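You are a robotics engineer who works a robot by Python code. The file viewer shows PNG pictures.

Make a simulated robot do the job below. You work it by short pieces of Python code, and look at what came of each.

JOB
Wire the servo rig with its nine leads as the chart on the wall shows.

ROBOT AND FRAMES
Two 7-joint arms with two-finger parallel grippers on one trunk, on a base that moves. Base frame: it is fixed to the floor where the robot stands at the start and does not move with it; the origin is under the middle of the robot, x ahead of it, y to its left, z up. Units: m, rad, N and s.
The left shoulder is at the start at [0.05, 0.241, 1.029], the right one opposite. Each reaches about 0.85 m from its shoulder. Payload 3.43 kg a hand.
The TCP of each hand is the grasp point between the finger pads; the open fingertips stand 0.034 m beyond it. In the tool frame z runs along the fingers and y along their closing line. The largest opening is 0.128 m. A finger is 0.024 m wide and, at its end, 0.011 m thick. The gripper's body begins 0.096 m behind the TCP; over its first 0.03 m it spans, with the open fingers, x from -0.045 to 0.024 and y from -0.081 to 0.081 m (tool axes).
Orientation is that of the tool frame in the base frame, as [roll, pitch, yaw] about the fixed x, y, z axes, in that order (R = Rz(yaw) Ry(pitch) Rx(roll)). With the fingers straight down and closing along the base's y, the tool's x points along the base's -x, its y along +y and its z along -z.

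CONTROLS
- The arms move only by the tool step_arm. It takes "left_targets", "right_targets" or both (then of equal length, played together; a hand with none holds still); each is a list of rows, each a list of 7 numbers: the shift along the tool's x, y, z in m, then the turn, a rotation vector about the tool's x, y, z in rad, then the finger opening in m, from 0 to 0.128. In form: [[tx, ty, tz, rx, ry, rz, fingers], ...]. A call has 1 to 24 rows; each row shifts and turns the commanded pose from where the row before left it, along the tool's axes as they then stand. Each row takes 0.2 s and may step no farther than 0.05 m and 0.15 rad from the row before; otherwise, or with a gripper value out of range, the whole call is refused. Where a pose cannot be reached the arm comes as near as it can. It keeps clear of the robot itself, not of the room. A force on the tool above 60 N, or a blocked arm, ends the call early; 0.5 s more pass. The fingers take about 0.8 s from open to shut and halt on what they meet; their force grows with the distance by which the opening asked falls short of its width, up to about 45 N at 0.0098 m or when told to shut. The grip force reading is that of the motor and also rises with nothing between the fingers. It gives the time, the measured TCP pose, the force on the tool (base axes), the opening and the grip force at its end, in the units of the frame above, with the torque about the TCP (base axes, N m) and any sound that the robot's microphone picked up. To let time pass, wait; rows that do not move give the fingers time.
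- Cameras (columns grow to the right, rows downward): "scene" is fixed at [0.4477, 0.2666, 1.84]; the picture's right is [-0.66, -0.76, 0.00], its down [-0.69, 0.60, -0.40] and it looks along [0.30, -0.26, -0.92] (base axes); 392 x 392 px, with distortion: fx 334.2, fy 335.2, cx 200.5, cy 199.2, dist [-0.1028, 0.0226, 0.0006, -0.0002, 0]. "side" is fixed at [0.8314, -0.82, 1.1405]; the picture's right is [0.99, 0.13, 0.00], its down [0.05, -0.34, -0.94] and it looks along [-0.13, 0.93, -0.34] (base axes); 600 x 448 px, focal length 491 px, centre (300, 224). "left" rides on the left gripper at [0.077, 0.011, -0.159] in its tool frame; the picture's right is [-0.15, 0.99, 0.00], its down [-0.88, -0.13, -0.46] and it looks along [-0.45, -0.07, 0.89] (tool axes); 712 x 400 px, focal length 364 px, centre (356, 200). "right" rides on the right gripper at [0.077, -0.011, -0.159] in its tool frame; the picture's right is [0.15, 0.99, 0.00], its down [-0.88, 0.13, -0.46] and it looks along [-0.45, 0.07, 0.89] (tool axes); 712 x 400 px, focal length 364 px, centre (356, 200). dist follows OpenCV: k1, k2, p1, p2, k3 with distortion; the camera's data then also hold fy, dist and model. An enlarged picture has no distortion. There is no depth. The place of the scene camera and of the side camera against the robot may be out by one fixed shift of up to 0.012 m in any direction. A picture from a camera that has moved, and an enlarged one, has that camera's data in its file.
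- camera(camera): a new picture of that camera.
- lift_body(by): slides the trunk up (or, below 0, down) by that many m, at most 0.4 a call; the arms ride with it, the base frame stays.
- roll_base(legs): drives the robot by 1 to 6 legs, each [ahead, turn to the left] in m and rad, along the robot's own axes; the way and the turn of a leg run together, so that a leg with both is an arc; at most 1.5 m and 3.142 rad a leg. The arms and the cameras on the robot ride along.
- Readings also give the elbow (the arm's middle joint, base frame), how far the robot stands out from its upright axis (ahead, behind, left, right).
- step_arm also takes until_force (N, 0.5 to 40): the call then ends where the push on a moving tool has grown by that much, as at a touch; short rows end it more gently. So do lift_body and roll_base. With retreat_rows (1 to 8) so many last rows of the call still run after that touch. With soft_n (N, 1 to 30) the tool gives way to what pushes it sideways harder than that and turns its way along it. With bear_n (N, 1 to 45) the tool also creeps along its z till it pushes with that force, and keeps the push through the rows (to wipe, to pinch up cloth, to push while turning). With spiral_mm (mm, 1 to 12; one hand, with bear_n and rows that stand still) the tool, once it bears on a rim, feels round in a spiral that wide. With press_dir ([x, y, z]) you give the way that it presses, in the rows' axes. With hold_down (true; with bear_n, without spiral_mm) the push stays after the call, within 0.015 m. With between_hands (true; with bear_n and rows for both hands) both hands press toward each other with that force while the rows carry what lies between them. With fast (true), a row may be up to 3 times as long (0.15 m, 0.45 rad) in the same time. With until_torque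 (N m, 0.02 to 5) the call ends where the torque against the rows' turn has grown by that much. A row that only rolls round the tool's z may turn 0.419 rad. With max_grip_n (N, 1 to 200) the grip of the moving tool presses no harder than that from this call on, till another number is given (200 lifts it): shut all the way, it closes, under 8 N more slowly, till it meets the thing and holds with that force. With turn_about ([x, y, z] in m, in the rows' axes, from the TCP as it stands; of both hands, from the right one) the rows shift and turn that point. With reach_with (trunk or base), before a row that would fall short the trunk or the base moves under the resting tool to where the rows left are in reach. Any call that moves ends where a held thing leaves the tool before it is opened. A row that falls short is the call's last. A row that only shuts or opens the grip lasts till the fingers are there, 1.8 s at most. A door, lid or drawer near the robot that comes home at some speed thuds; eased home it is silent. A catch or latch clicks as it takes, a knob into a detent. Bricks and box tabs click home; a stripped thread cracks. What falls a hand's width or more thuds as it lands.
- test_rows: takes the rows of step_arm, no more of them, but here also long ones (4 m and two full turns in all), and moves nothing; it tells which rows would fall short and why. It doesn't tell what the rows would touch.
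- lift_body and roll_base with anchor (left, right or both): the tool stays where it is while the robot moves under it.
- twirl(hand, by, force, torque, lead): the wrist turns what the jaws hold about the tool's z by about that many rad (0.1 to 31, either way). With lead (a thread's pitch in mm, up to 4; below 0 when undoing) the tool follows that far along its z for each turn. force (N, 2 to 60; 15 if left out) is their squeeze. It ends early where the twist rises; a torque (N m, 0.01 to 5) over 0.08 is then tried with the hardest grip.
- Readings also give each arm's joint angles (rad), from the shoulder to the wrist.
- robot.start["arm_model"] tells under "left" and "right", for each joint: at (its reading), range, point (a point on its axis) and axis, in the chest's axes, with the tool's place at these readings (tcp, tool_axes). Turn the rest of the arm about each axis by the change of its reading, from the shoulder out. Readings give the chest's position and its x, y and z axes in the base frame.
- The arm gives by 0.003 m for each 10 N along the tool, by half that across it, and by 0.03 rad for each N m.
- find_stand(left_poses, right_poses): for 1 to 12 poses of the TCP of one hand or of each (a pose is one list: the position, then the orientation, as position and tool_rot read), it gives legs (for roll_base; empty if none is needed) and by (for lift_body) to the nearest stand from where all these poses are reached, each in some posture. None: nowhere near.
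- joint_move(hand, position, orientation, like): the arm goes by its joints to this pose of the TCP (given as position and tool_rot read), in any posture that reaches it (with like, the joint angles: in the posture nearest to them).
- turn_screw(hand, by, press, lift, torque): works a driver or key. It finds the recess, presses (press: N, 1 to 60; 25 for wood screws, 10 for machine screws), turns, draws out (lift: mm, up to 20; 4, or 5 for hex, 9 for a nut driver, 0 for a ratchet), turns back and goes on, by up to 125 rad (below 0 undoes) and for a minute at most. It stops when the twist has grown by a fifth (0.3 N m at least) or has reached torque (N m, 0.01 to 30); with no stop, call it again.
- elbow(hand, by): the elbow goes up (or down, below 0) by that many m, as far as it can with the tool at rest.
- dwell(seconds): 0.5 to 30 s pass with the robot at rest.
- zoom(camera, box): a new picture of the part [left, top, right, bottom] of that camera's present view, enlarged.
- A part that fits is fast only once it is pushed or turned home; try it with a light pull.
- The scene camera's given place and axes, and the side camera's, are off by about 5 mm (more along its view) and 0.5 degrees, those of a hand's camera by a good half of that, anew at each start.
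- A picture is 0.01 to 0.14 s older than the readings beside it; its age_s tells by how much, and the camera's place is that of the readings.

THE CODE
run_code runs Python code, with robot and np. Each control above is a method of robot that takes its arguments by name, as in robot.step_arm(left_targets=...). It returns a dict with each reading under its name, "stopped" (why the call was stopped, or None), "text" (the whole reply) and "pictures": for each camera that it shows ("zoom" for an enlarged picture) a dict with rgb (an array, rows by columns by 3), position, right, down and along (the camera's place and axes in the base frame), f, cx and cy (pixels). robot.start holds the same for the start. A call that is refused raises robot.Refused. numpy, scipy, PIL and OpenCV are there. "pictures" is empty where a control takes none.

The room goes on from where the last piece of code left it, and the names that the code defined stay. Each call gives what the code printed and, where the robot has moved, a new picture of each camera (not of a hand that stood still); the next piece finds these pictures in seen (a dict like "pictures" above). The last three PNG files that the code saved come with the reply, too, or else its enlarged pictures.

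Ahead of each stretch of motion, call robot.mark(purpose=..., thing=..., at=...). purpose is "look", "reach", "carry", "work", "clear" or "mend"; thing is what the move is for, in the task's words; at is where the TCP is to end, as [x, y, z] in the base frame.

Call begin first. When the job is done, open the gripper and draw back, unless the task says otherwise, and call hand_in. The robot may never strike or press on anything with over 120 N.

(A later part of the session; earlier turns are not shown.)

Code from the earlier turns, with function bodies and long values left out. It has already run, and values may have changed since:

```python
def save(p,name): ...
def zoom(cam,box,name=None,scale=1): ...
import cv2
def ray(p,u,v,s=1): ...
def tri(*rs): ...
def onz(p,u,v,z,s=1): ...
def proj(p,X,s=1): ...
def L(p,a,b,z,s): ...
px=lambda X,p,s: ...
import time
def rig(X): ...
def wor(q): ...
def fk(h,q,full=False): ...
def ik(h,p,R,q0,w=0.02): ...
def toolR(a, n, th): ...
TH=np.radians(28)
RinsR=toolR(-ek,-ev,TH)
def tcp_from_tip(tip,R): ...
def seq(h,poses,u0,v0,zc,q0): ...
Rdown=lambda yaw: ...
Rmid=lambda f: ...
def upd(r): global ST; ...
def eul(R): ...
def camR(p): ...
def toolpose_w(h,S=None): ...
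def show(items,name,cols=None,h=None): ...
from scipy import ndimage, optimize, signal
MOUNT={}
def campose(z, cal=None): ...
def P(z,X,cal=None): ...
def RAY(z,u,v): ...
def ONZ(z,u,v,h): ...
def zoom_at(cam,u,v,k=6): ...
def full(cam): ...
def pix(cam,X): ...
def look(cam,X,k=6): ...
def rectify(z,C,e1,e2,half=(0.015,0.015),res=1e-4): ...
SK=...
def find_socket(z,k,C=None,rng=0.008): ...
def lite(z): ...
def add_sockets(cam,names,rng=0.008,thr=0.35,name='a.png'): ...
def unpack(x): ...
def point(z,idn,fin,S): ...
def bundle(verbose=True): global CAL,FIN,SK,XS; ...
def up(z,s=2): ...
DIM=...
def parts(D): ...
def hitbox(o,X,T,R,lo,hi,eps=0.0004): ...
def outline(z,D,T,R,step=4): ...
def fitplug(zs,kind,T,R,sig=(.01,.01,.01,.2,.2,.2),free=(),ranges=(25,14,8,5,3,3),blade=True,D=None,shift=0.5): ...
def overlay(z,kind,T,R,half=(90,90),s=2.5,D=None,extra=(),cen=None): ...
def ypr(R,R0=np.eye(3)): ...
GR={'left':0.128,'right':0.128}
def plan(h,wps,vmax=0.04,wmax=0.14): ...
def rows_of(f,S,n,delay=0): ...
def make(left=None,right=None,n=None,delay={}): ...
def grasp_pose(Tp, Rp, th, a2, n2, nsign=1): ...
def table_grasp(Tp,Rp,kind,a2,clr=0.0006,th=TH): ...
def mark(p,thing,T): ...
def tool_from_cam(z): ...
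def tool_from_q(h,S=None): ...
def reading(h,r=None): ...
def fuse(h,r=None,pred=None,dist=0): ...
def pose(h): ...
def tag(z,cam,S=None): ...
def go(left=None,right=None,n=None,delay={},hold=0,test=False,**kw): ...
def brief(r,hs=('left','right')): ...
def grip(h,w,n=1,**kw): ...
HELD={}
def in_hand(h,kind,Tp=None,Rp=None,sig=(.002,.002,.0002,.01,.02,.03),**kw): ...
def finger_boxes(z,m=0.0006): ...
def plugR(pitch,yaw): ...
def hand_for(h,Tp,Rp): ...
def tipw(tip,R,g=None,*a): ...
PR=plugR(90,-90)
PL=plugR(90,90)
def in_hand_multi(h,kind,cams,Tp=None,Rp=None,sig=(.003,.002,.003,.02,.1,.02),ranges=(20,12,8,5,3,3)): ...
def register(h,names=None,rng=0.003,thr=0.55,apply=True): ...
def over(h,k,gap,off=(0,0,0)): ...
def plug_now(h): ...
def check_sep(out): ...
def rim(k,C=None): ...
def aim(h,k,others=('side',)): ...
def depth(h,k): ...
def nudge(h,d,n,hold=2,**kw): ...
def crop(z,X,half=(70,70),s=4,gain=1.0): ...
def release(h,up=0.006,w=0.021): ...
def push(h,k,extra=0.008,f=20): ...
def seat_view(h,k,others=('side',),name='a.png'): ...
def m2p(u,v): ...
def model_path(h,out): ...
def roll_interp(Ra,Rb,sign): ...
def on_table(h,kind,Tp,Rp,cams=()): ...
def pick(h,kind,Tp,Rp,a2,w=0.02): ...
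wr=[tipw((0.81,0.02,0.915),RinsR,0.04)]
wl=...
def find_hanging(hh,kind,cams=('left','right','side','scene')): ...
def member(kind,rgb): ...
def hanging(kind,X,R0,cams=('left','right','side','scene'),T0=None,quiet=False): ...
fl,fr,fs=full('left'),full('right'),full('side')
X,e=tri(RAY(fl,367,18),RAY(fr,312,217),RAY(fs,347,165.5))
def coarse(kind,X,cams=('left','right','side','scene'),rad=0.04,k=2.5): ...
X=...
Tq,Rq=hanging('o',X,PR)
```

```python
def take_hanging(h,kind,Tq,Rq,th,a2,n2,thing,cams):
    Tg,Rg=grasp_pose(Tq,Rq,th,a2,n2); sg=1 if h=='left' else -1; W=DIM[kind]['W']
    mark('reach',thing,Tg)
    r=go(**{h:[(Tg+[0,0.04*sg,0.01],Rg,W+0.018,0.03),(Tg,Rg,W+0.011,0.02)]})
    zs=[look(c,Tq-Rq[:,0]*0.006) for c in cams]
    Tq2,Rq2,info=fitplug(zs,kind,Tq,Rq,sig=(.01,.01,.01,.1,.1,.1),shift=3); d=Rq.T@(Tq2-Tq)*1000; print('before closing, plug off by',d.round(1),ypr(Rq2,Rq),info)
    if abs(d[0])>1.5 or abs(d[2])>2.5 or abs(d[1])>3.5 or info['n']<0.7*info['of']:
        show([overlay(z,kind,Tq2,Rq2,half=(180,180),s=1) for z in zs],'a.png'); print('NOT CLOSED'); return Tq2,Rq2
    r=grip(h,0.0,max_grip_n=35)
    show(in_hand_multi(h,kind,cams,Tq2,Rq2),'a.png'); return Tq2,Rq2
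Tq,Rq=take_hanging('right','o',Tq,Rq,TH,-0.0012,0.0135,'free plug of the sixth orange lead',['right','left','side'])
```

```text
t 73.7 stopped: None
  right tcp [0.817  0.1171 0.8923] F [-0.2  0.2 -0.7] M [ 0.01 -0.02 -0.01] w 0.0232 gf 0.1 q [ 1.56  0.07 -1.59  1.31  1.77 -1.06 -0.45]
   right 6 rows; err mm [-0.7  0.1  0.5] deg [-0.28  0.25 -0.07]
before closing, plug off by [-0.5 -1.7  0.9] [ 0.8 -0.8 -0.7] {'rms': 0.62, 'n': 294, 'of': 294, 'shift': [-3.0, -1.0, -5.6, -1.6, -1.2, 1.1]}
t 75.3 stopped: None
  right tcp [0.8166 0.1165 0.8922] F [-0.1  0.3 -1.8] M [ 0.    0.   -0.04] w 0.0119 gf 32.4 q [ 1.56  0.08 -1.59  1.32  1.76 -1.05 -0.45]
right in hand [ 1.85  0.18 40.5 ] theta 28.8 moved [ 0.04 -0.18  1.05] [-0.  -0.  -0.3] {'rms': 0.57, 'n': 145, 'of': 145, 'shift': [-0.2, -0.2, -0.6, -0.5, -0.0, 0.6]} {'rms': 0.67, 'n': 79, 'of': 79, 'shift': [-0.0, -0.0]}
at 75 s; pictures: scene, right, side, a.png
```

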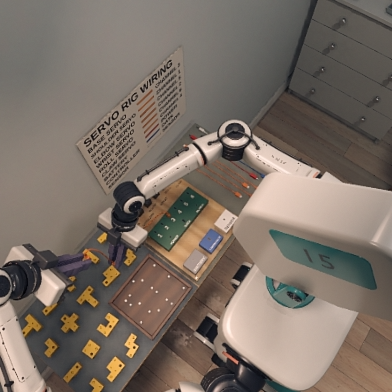

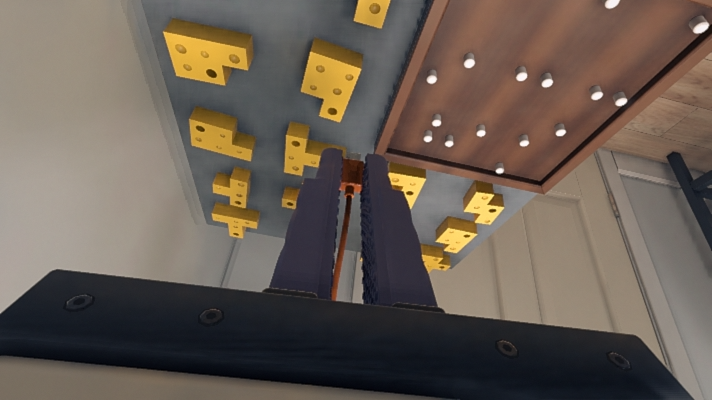

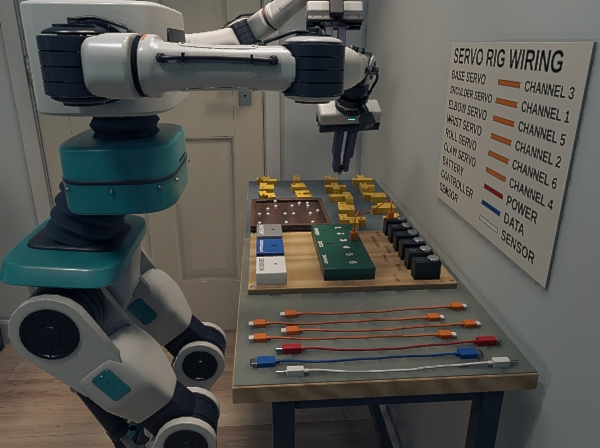

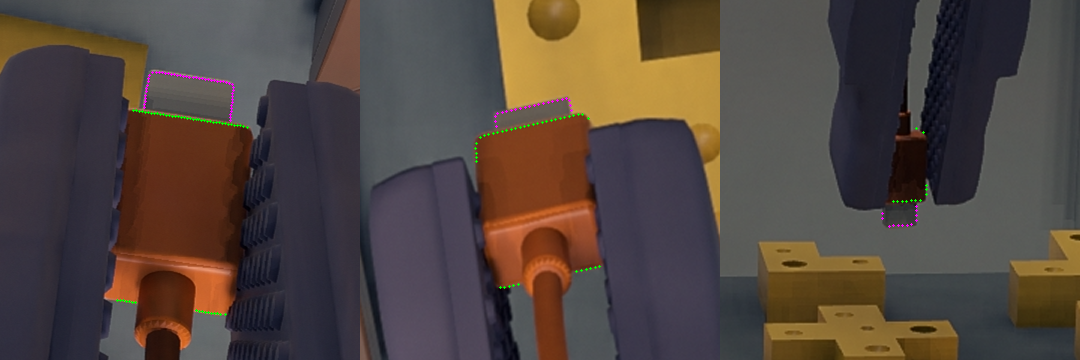

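```python
wr=[hand_for('right',[0.84,0.05,0.885],PR),hand_for('right',[0.895,-0.055,0.865],PR),over('right','shoulder',0.025,(0,-0.006,0))+(None,0.03),over('right','shoulder',0.005)+(None,0.015)]
wl=[hand_for('left',[0.805,0.09,1.01],PL),hand_for('left',[0.80,0.01,0.885],PL)]
check_sep(make(wl,wr,n=12))
mark('carry','sixth orange lead to SHOULDER SERVO',wr[-1][0])
r=go(left=wl,right=wr,n=12)
aim('right','shoulder',('side','left'))
```

```text
plug distance [0.202 0.19  0.171 0.158 0.153 0.157 0.167 0.173 0.171 0.173 0.168 0.157 0.15 ] 
v gap [0.033 0.037 0.044 0.052 0.063 0.081 0.098 0.107 0.101 0.092 0.082 0.07  0.063]
t 78.2 stopped: None
  left tcp [0.7993 0.0341 0.9214] F [-0.4  0.7  0.4] M [-0.   -0.02  0.01] w 0.0116 gf 34.7 q [ 1.46  0.72 -1.36  1.81  1.75 -1.28 -0.53]
  right tcp [ 0.9043 -0.0707  0.8346] F [ 0.5 -0.5 -0.3] M [-0.    0.04  0.03] w 0.0119 gf 32.7 q [ 1.44  0.43 -1.58  1.23  1.86 -1.13 -0.86]
   left 12 rows; err mm [-0.4  0.5 -1. ] deg [-0.23 -0.38 -0.02]
   right 12 rows; err mm [ 0.   0.5 -0.3] deg [-0.04  0.17  0.1 ]
right registered on 7 shift mm [-0.68  0.4  -0.59] mrad [-0.1  0.4 -0.2] res px 0.8
plug moved in hand [0.05 0.01 0.13] [ 0.  -0.7  0. ] {'rms': 0.86, 'n': 78, 'of': 79, 'shift': [0.0, -0.0]} | socket seen off [0. 0. 0.] 0.6
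tip - socket mm [-0.81  0.61  4.08] plug turn [-0.1 -0.8 -0.2]
  side plug against socket differs by (right,down) mm [0.08 0.48] n 19 rms 0.53 socket 0.64
  left plug against socket differs by (right,down) mm [-0.03 -0.45] n 86 rms 0.72 socket 0.37
at 78 s; pictures: scene, right, left, side, a.png
```

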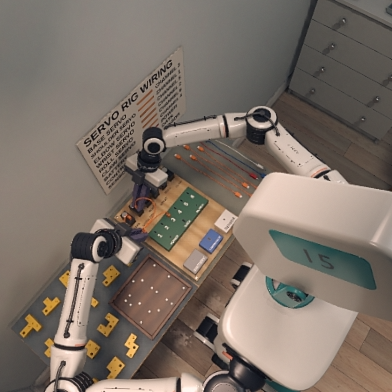

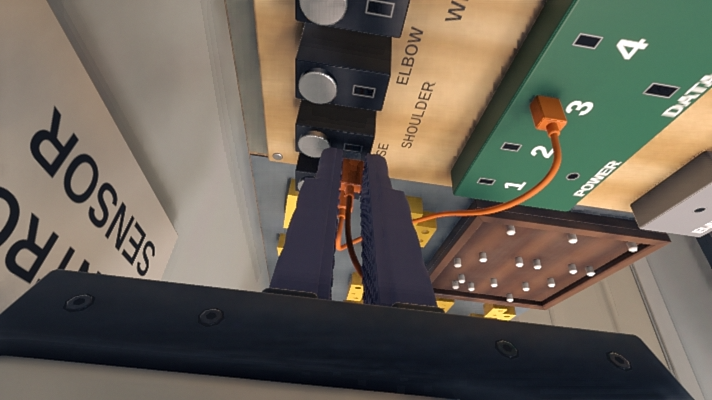

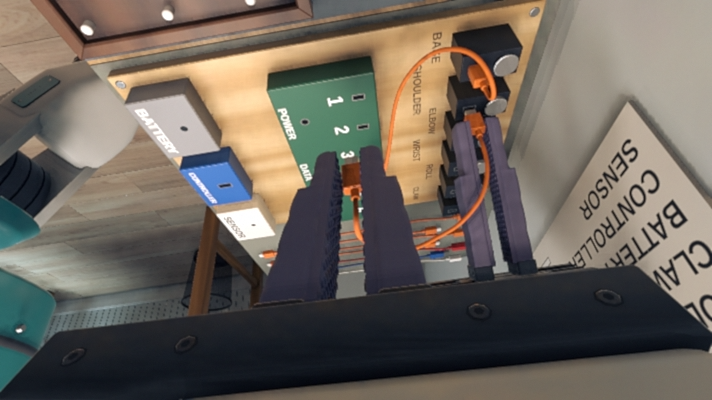

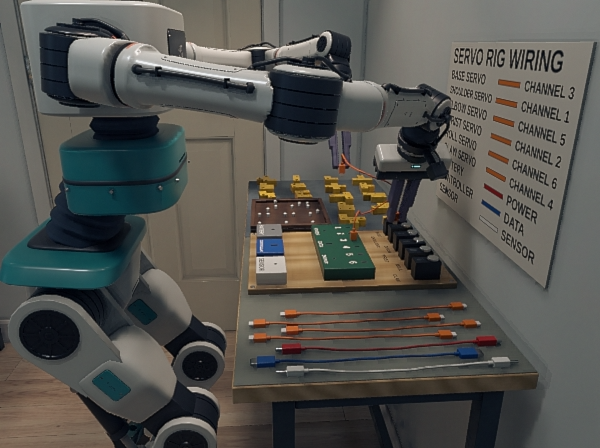

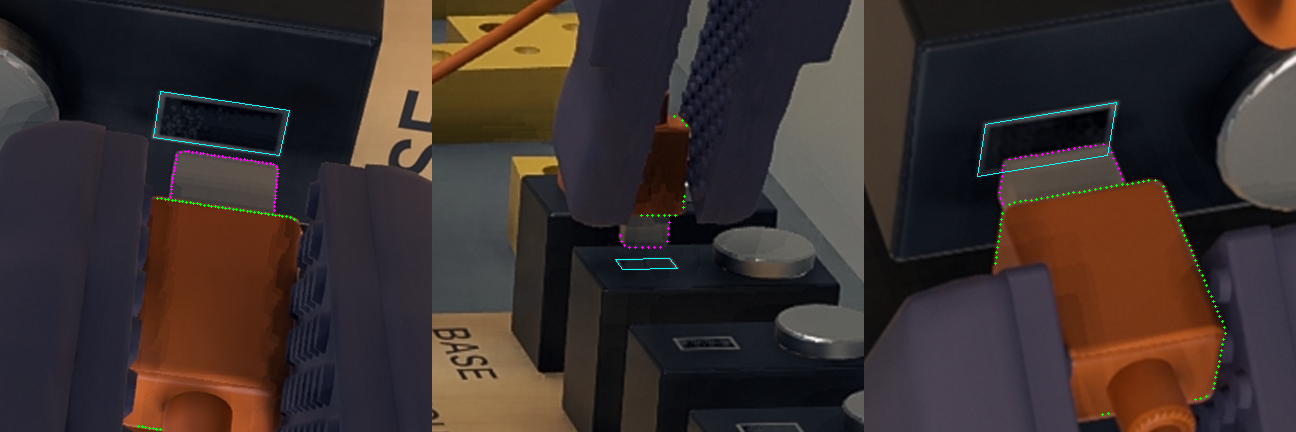

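```python
def depth_fix(h,other,down_mm,gain=0.8):
    # move the held plug along its own camera's ray till the other camera agrees
    Tp,Rp=plug_now(h); o,_=campose(tag({},h)); d=(Tp-o)/np.linalg.norm(Tp-o)
    o2,Rc=campose(tag({},other)); e=(Tp-o2)/np.linalg.norm(Tp-o2); dn=Rc[:,1]-e*(Rc[:,1]@e)
    s=gain*down_mm/1000/(d@dn/np.linalg.norm(dn)); T,R=pose(h); HELD[h]=(HELD[h][0]+R.T@d*s,*HELD[h][1:]); print('depth fix mm',(d*s*1000).round(2))
depth_fix('right','left',-0.45)
mark('work','plug into SHOULDER SERVO',over('right','shoulder',-0.007)[0])
r=push('right','shoulder'); seat_view('right','shoulder',('side','left'))
```

```text
depth fix mm [-0.02  0.28 -0.23]
t 80.7 stopped: None
  right tcp [ 0.9043 -0.0724  0.8239] F [-5.2 -4.2 14.3] M [0.09 0.03 0.  ] w 0.0119 gf 32.5 q [ 1.41  0.44 -1.56  1.22  1.85 -1.11 -0.9 ]
   ['heard: snap']
   right 11 rows; err mm [-0.1 -0.6  9. ] deg [ 0.39 -0.12  0.09]
right registered on 7 shift mm [ 0.24  0.4  -0.47] mrad [-0.5  0.1  0.8] res px 0.8
front face - socket mm [ 0.18 -0.01  0.63]
  right body front - socket mm [-0.01 -0.09  0.54] 43 1.27
  side body front - socket mm [ 0.17 -0.    0.69] 8 0.32
  left body front - socket mm [0.55 0.06 0.54] 45 0.97
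at 81 s; pictures: scene, right, side, a.png
```

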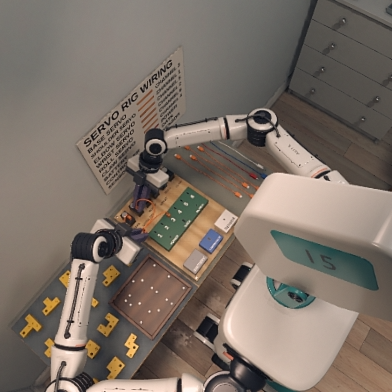

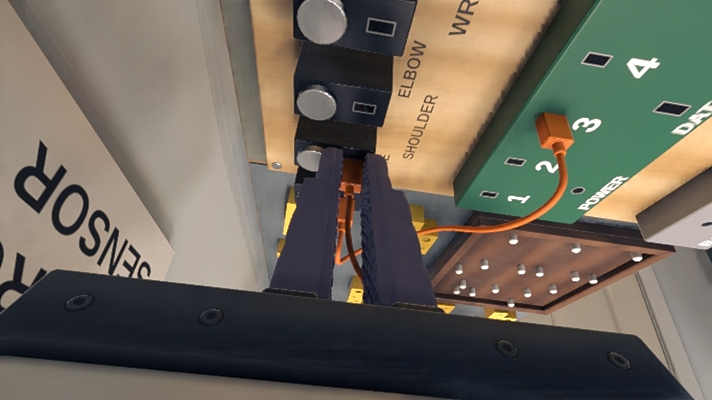

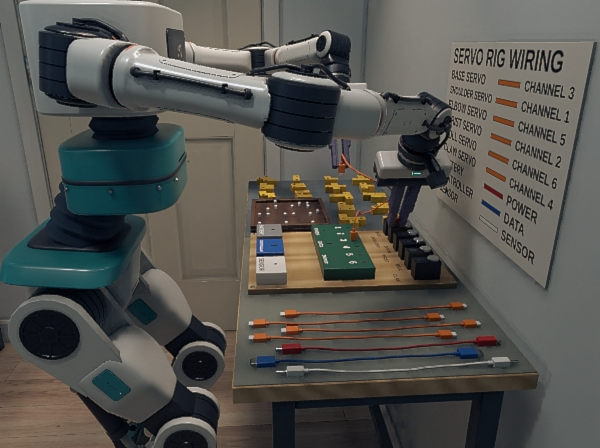

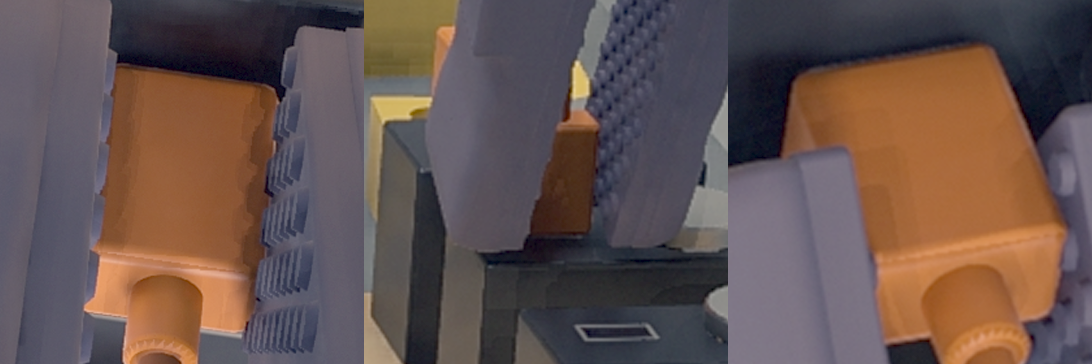

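```python
r=upd(robot.dwell(seconds=1)); brief(r,['right']); register('right'); print(depth('right','shoulder')); seat_view('right','shoulder',('side','left'))
z=look('left',SK['shoulder']+[0.012,0,0.004]); z2=look('side',SK['shoulder']+[0.012,0,0.004])
show([crop(z,SK['shoulder']+[0.012,0,0.004],(150,130),2,1.8),crop(z2,SK['shoulder']+[0.012,0,0.004],(75,65),4,1.8)],'b.png')
```

```text
t 81.7 stopped: None
  right tcp [ 0.9045 -0.072   0.8235] F [-4.9 -4.1 12.7] M [0.07 0.05 0.01] w 0.0119 gf 32.9 q [ 1.41  0.44 -1.56  1.22  1.85 -1.11 -0.9 ]
right registered on 7 shift mm [ 0.01  0.05 -0.04] mrad [-0.5  0.3  0.3] res px 0.6
[0.17 0.02 0.58]
  right body front - socket mm [ 0.01 -0.08  0.51] 42 1.35
  side body front - socket mm [ 0.17 -0.    0.79] 8 0.29
  left body front - socket mm [0.45 0.06 0.45] 45 0.93
at 82 s; pictures: scene, side, a.png, b.png
```

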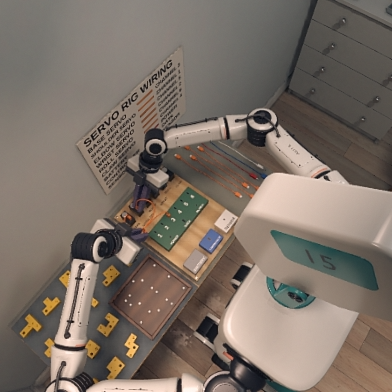

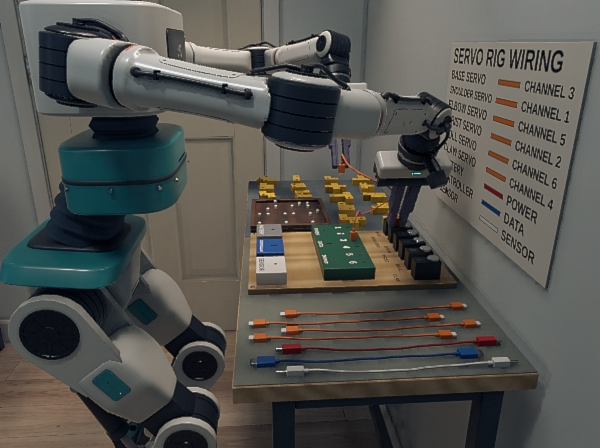

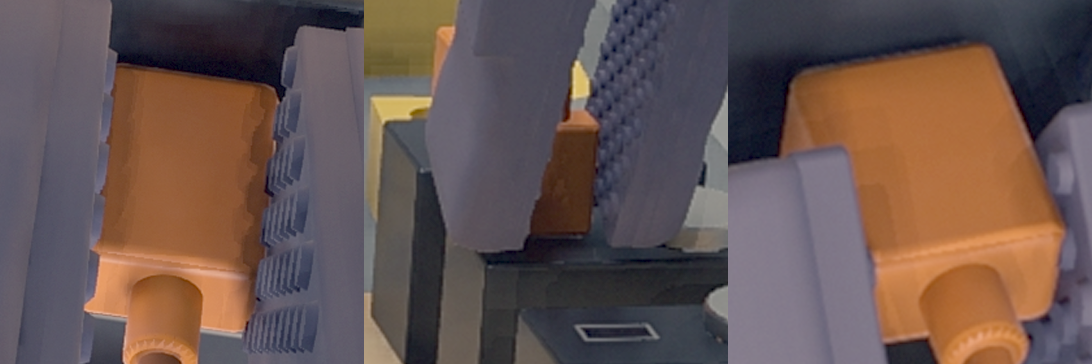

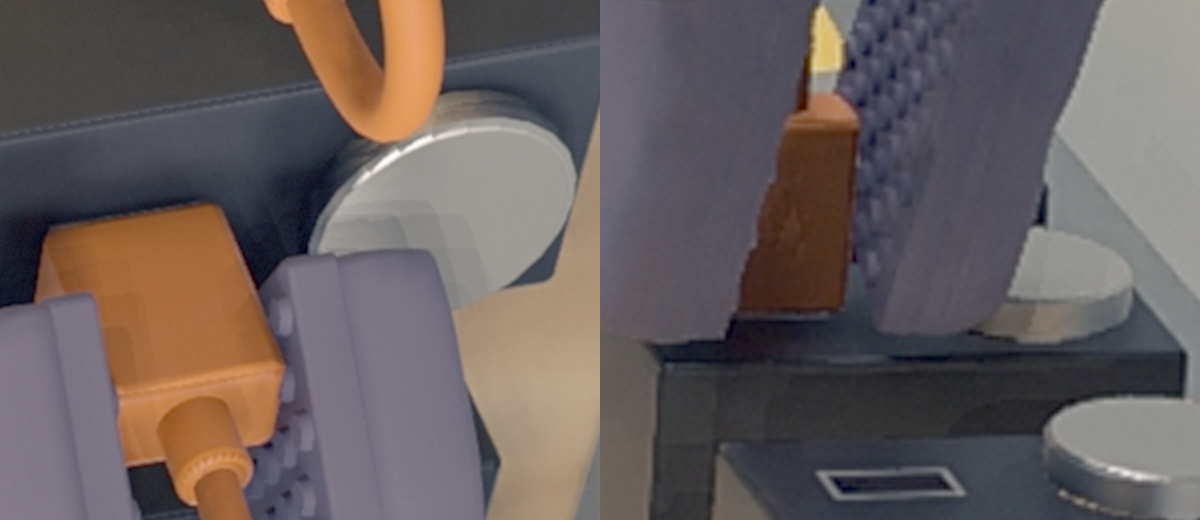

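```python
mark('mend','plug in SHOULDER SERVO',pose('right')[0])
T,R=pose('right'); row=lambda dz,w:list(R.T@np.array([0,0,dz]))+[0,0,0,w]
r=upd(robot.step_arm(right_targets=[row(0.003,0.0),row(0.003,0.017),row(0,0.017),row(0,0.017),row(0.002,0.017),row(0.003,0.017)])); GR['right']=0.017; fuse('right',r); brief(r,['right'])
register('right'); print(depth('right','shoulder'))
seat_view('right','shoulder',('side','left'))
```

```text
t 83.4 stopped: None
  right tcp [ 0.9053 -0.0719  0.8263] F [0.3 0.4 0.3] M [ 0.02  0.02 -0.01] w 0.0168 gf 0.0 q [ 1.42  0.44 -1.56  1.22  1.85 -1.12 -0.88]
right registered on 7 shift mm [-0.18 -0.09 -0.35] mrad [-1.3  0.2  0.8] res px 0.8
[ 0.74 -0.13  3.05]
  right body front - socket mm [-0.29 -0.12  0.56] 132 1.08
  side body front - socket mm [-0.13  0.01  0.58] 18 0.48
  left body front - socket mm [-0.71 -0.02  0.68] 67 0.89
at 83 s; pictures: scene, right, side, a.png
```

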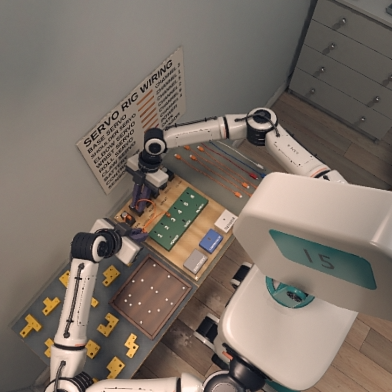

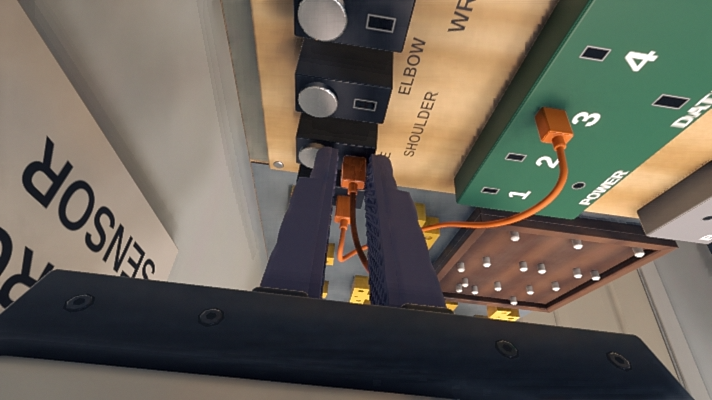

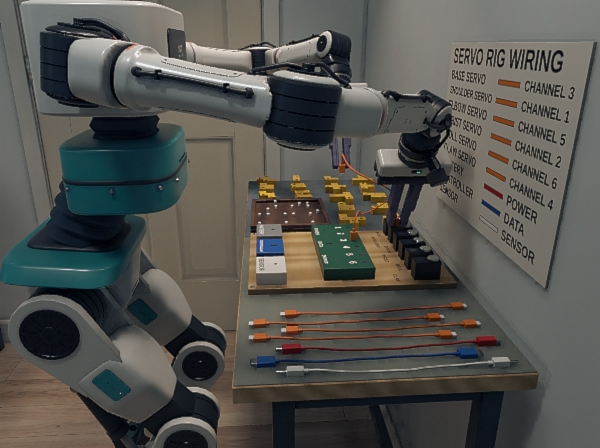

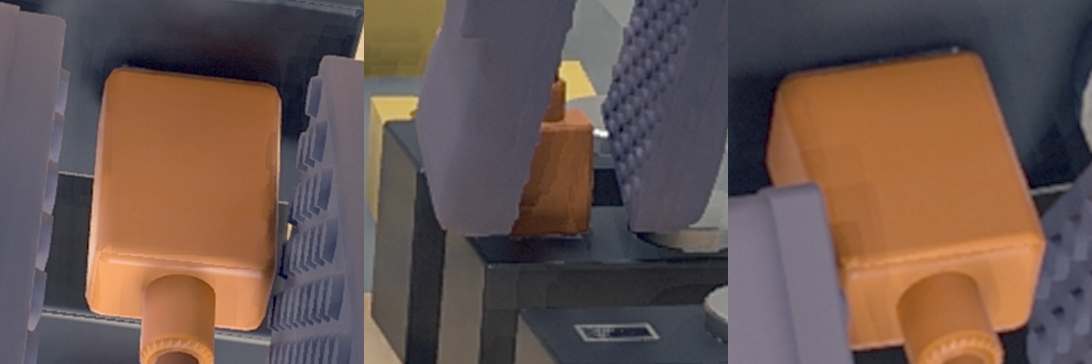

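```python
r=grip('right',0.0,max_grip_n=35)
r=nudge('right',[-0.0006,0,-0.007],3,until_force=18)
register('right'); print(depth('right','shoulder')); seat_view('right','shoulder',('side','left'))
```

```text
t 84.2 stopped: None
  right tcp [ 0.9052 -0.0719  0.8262] F [-0.2 -1.   1.9] M [ 0.    0.01 -0.03] w 0.0119 gf 35.7 q [ 1.42  0.44 -1.56  1.22  1.85 -1.12 -0.88]
t 85.5 stopped: None
  right tcp [ 0.9053 -0.0718  0.8256] F [-2.3 -2.6 11.9] M [0.09 0.05 0.03] w 0.0118 gf 34.1 q [ 1.41  0.44 -1.55  1.22  1.85 -1.11 -0.89]
right registered on 7 shift mm [-0.41 -0.33 -0.02] mrad [-0.6  0.9  0.4] res px 0.7
[ 0.48 -0.02  2.78]
  right body front - socket mm [ 0.27 -0.08 -0.11] 40 1.3
  side body front - socket mm [ 0.33 -0.01  0.2 ] 10 0.44
  left body front - socket mm [ 0.63  0.08 -0.05] 52 0.94
at 86 s; pictures: scene, right, side, a.png
```

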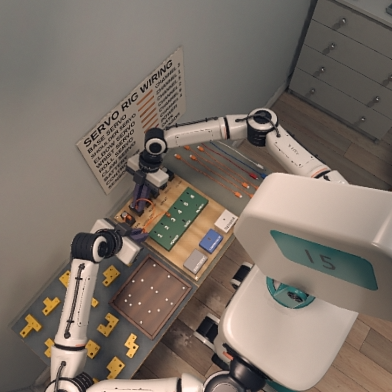

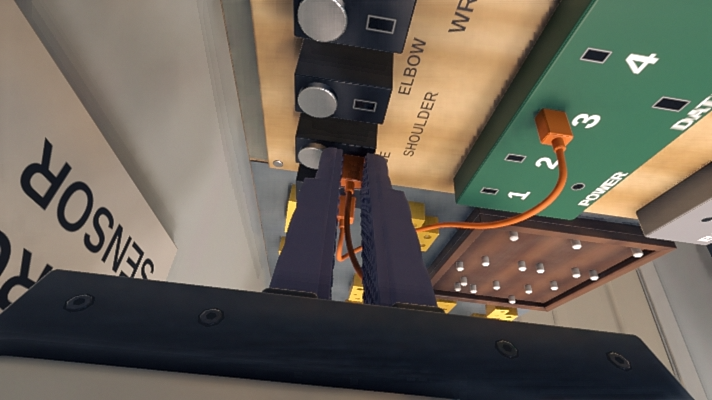

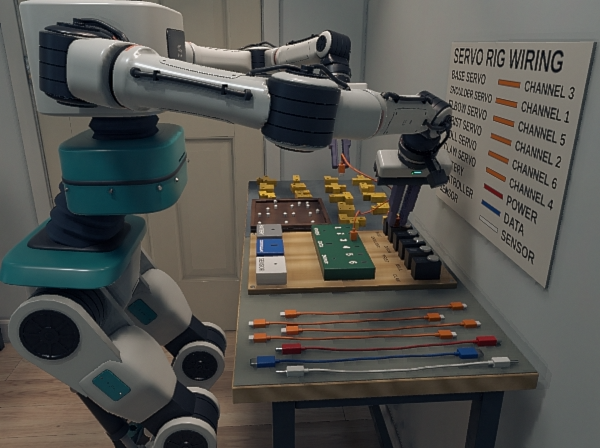

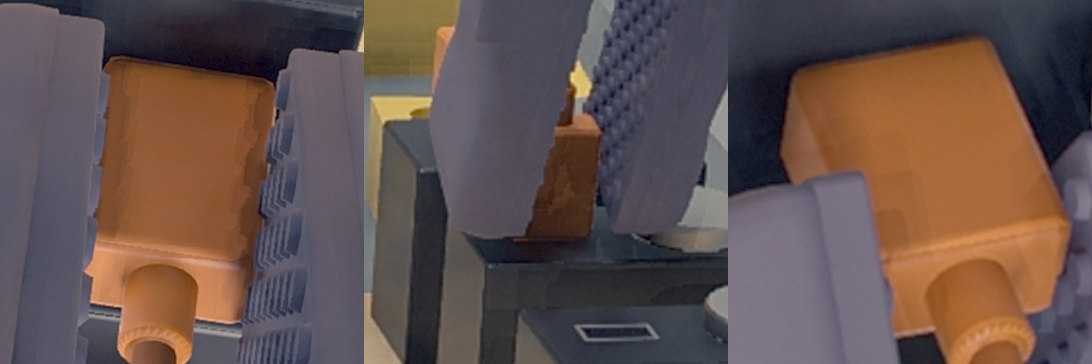

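```python
mark('clear','plug in SHOULDER SERVO',pose('right')[0]+[0,-0.05,0.06])
r=release('right',up=0.005,w=0.019)
def carve(cams=('left','right','side','scene'),lo=(0.76,-0.26,0.755),hi=(0.95,0.06,0.90),need=3,kind='o',name='b.png',res=0.0015):
    ax=[np.arange(a,b,res) for a,b in zip(lo,hi)]; G=np.stack(np.meshgrid(*ax,indexing='ij'),-1).reshape(-1,3); S=np.zeros(len(G)); C=(np.array(lo)+hi)/2
    for c in cams:
        z=full(c) if c in MOUNT else look(c,C,3 if c=='side' else 2.6)
        m=cv2.dilate((member(kind,z['rgb'])>0.4).astype(np.uint8),np.ones((3,3),np.uint8))
        uv=P(z,G); S+=ndimage.map_coordinates(m,[uv[:,1]-.5,uv[:,0]-.5],order=0,cval=0)
    Q=G[S>=need]
    im=np.full((int((hi[0]-lo[0])*2500),int((hi[1]-lo[1])*2500),3),255,np.uint8); f=lambda X:(int((hi[1]-X[1])*2500),int((hi[0]-X[0])*2500))
    cm=cv2.applyColorMap(np.arange(256,dtype=np.uint8)[None],cv2.COLORMAP_JET)[0][:,::-1]
    for X in Q[np.argsort(Q[:,2])]: cv2.circle(im,f(X),2,cm[int(np.clip((X[2]-0.77)/0.12,0,1)*255)].tolist(),-1)
    for k,X in SK.items(): cv2.polylines(im,[np.array([f(p) for p in rim(k)])],True,(0,0,0),1); cv2.putText(im,k,(f(X)[0]-12,f(X)[1]+30),0,0.4,(0,0,0),1)
    for i,zv in enumerate(np.arange(0.77,0.891,0.02)): cv2.putText(im,'%.2f'%zv,(5+45*i,im.shape[0]-6),0,0.45,cm[int(np.clip((zv-0.77)/0.12,0,1)*255)].tolist(),2)
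    save(im,name); return Q
Q=carve()
```

```text
t 86.5 stopped: None
  right tcp [ 0.9051 -0.0728  0.8251] F [-0.6 -1.5  0.7] M [-0.02 -0.06 -0.03] w 0.0189 gf 0.0 q [ 1.41  0.44 -1.56  1.22  1.84 -1.11 -0.88]
at 87 s; pictures: scene, right, side, b.png
```

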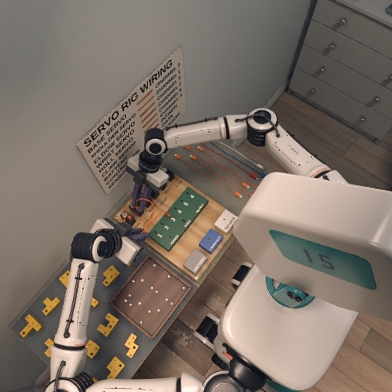

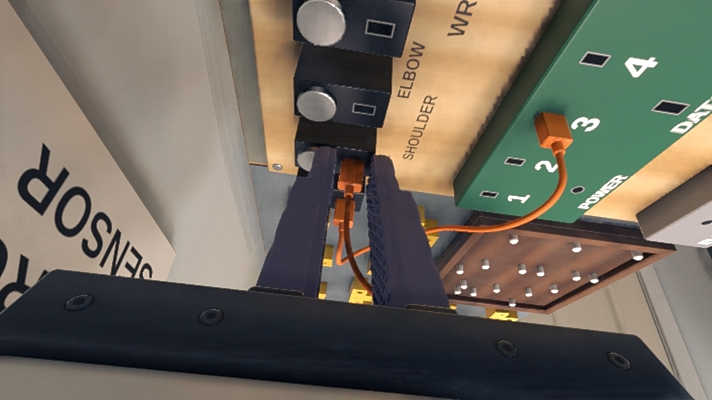

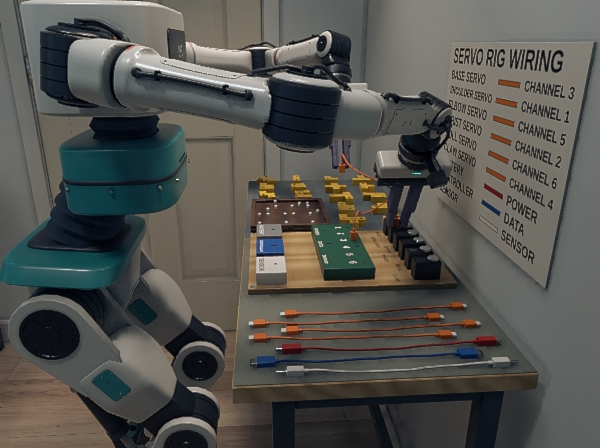

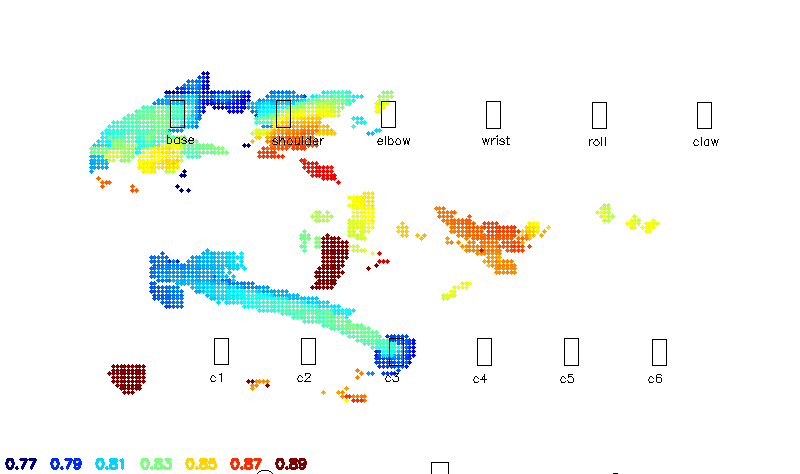

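```python
Tr,Rr=pose('right')
wr=[(Tr+[0,-0.018,0.022],Rr,0.021,0.012),tipw((0.895,-0.16,0.875),RinsR,0.022,0.03)]
wl=[over('left','c1',0.04,(-0.009,0.012,0)),over('left','c1',0.005)+(None,0.018)]
mark('carry','sixth orange lead to CHANNEL 1',wl[-1][0])
r=go(left=wl,right=wr,n=8)
aim('left','c1',('side','right'))
```

```text
t 88.8 stopped: None
  left tcp [ 0.8096 -0.004   0.8261] F [0.1 0.4 0. ] M [ 0.01 -0.    0.01] w 0.0116 gf 34.4 q [ 1.31  0.6  -1.46  1.7   1.59 -1.13 -0.54]
  right tcp [ 0.8947 -0.1763  0.9054] F [ 0.1 -0.1  0.3] M [-0.04  0.02  0.01] w 0.0219 gf 0.1 q [ 1.53  0.69 -1.49  1.35  1.92 -1.32 -0.95]
   left 8 rows; err mm [0.8 1.1 0.6] deg [ 0.25 -0.02 -0.1 ]
   right 8 rows; err mm [-0.4 -0.5  0.6] deg [0.15 0.04 0.07]
left registered on 7 shift mm [-0.44  0.58  0.7 ] mrad [-0.5 -0.7 -0.3] res px 0.4
plug moved in hand [ 0.06 -0.04  0.08] [-0.  -0.6  0. ] {'rms': 0.5, 'n': 70, 'of': 70, 'shift': [-0.0, -0.0]} | socket seen off [ 0.1 -0.1  0. ] 0.49
tip - socket mm [0.13 1.66 5.92] plug turn [ 0.1 -0.8 -0. ]
  side plug against socket differs by (right,down) mm [-0.1   1.28] n 35 rms 0.46 socket 0.62
  right plug against socket differs by (right,down) mm [ 0.87 -1.86] n 46 rms 0.49 socket 0.65
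at 89 s; pictures: scene, right, left, side, a.png
```

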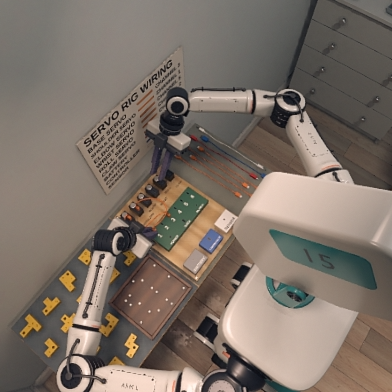

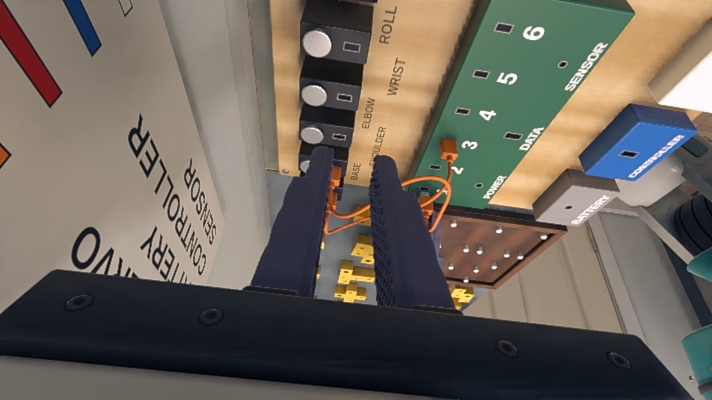

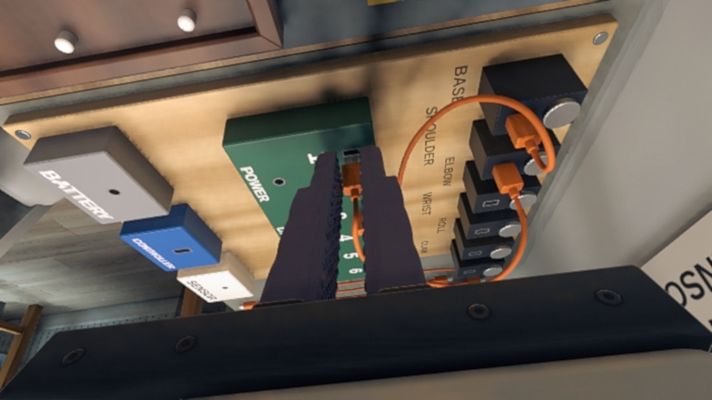

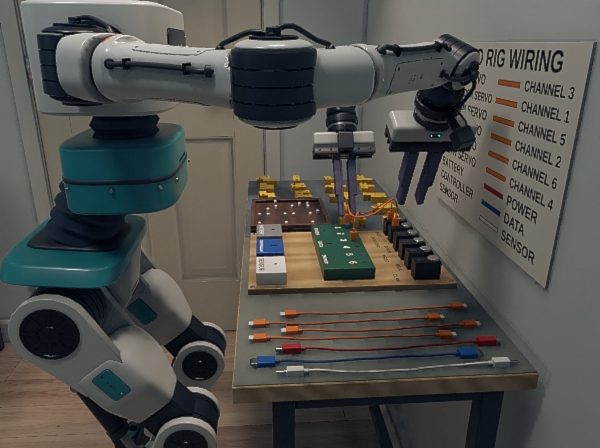

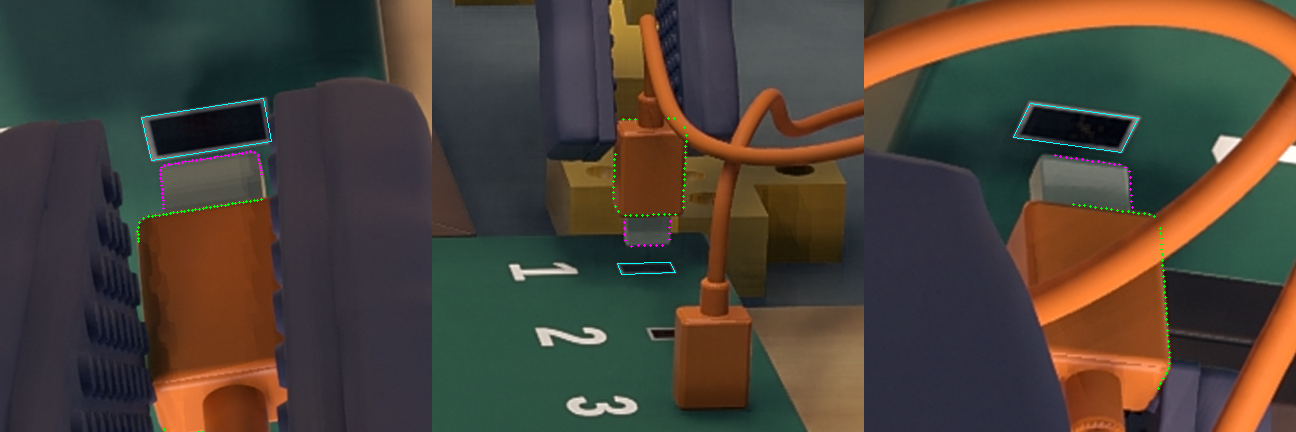

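```python
depth_fix('left','right',-1.86,0.88)
aim('left','c1',('side','right'))
```

```text
depth fix mm [-0.09 -1.31 -1.12]
left registered on 7 shift mm [-0.07  0.1   0.02] mrad [-0.2 -0.4  0.1] res px 0.3
plug moved in hand [-0.06  0.02  0.1 ] [-0.  -0.6  0.1] {'rms': 0.66, 'n': 72, 'of': 72, 'shift': [-0.0, -0.0]} | socket seen off [0.1 0.  0. ] 0.5
tip - socket mm [-0.04  0.61  4.9 ] plug turn [ 0.1 -1.4  0. ]
  side plug against socket differs by (right,down) mm [-0.06 -0.07] n 35 rms 0.39 socket 0.62
  right plug against socket differs by (right,down) mm [ 0.4  -0.39] n 46 rms 0.47 socket 0.66
at 89 s; pictures: a.png
```

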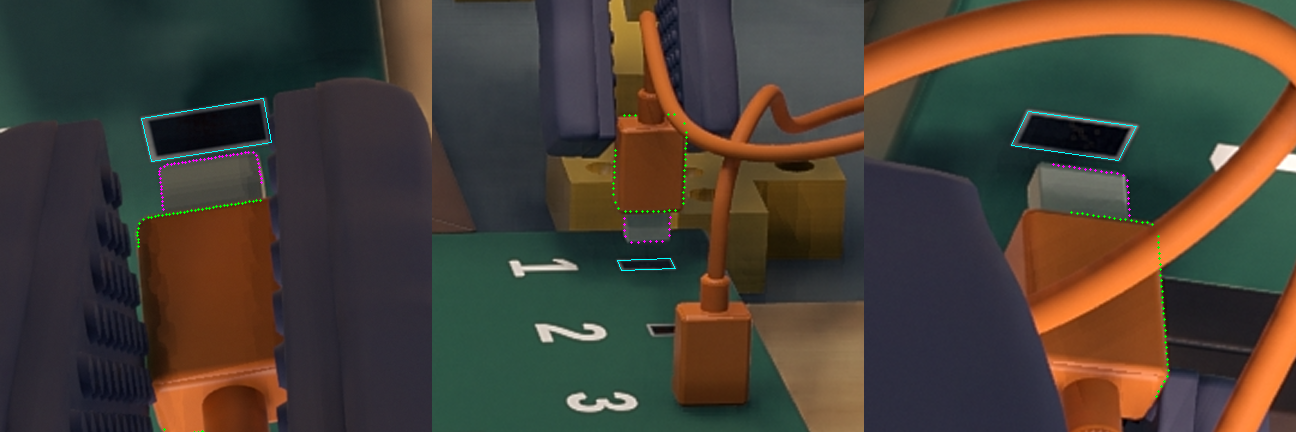

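```python
def set_theta(h,deg):
    p,Rh,kind=HELD[h]; th=np.radians(deg); a=np.array([np.sin(th),0,np.cos(th)]); n=np.array([np.cos(th),0,-np.sin(th)])
    Rn=np.stack([a,np.cross(n,a),n],1); c=p+Rh[:,0]*0.003; HELD[h]=(c-a*0.003,Rn,kind); print('theta was',round(np.degrees(np.arctan2(Rh[0,0],Rh[2,0])),1))
set_theta('left',28.3)
def aim(h,k,others=('side',),fix=True):
    kind=HELD[h][2]; register(h)
    Tp,Rp=plug_now(h); mid=(Tp+SK[k])/2+[0,0,0.004]
    z=look(h,mid); z2s=[look(c,mid) for c in others]; socks=[find_socket(z2,k,rng=0.003) for z2 in z2s]
    T2,R2,info=fitplug([z],kind,Tp,Rp,sig=(.001,.001,.0003,.002,.001,.004),shift=0.01,ranges=(12,8,5,3,3))
    T,R=pose(h); HELD[h]=(R.T@(T2-T),R.T@R2,kind)
    X,s=find_socket(z,k,rng=0.003)
    print('plug moved in hand',(Rp.T@(T2-Tp)*1000).round(2),ypr(R2,Rp),info,'| socket seen off',((X-SK[k])*1000).round(2),round(s,2))
    o,_=campose(z); dr=(T2-o)/np.linalg.norm(T2-o); est=[]; ims=[]
    for c,z2,(X2,s2) in zip(others,z2s,socks):
        if s2<0.45:
            X2=SK[k]
            if c in MOUNT: register(c); tag(z2,c)
        try: T3,R3,info=fitplug([z2],kind,T2,R2,sig=(.002,.002,.002,.002,.002,.002),shift=0.01,ranges=(16,10,6,4,3))
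        except Exception as e: print(c,'no fit'); ims.append(crop(z2,mid,(120,120),1.8)); continue
        d=(P(z2,T3)-P(z2,T2))-(P(z2,X2)-P(z2,SK[k])); o2,Rc=campose(z2); mm=d*((T2-o2)@Rc[:,2])/z2['f']*1000
        j=(P(z2,T2+dr*0.001)-P(z2,T2)); dl=d@j/(j@j)
        print(' ',c,'differs (right,down) mm',mm.round(2),'along own ray',round(dl,2),'n',info['n'],'of',info['of'],'rms',info['rms'],'socket',round(s2,2))
        if info['n']>=14 and info['n']>0.6*info['of'] and abs(dl)<3: est.append(dl)
        ims.append(overlay(z2,kind,T3,R3,half=(120,120),s=1.8,extra=[rim(k,X2)],cen=mid))
    if fix and est:
        HELD[h]=(HELD[h][0]+R.T@dr*np.mean(est)*0.85/1000,*HELD[h][1:]); print('depth fixed by',round(np.mean(est)*0.85,2))
    T2,R2=plug_now(h); tip=T2+R2[:,0]*DIM[kind]['bl']
    print('tip - socket mm',((tip-SK[k])*1000).round(2),'plug turn',ypr(R2,PL if h=='left' else PR))
    show([overlay(z,kind,T2,R2,half=(180,180),s=1.2,extra=[rim(k)],cen=mid)]+ims,'a.png')
mark('work','plug into CHANNEL 1',over('left','c1',-0.007)[0])
r=push('left','c1'); seat_view('left','c1',('side','right'))
```

```text
theta was 29.4
t 91.4 stopped: None
  left tcp [ 0.8102 -0.0039  0.8149] F [-4.6  5.3 14.8] M [-0.15  0.06 -0.09] w 0.0116 gf 34.6 q [ 1.28  0.59 -1.46  1.67  1.6  -1.11 -0.57]
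   ['heard: snap']
   left 12 rows; err mm [ 0.6 -0.3  8.1] deg [-0.47  0.04 -0.08]
left registered on 5 shift mm [-0.24  0.86 -0.27] mrad [0.2 0.5 0.4] res px 0.3
front face - socket mm [0.26 0.25 0.07]
  left body front - socket mm [ 0.28 -0.01  0.16] 36 0.29
  side body front - socket mm [ 0.53 -0.01  0.19] 28 0.53
  right body front - socket mm [ 1.03  0.04 -0.14] 36 0.41
at 91 s; pictures: scene, left, side, a.png
```

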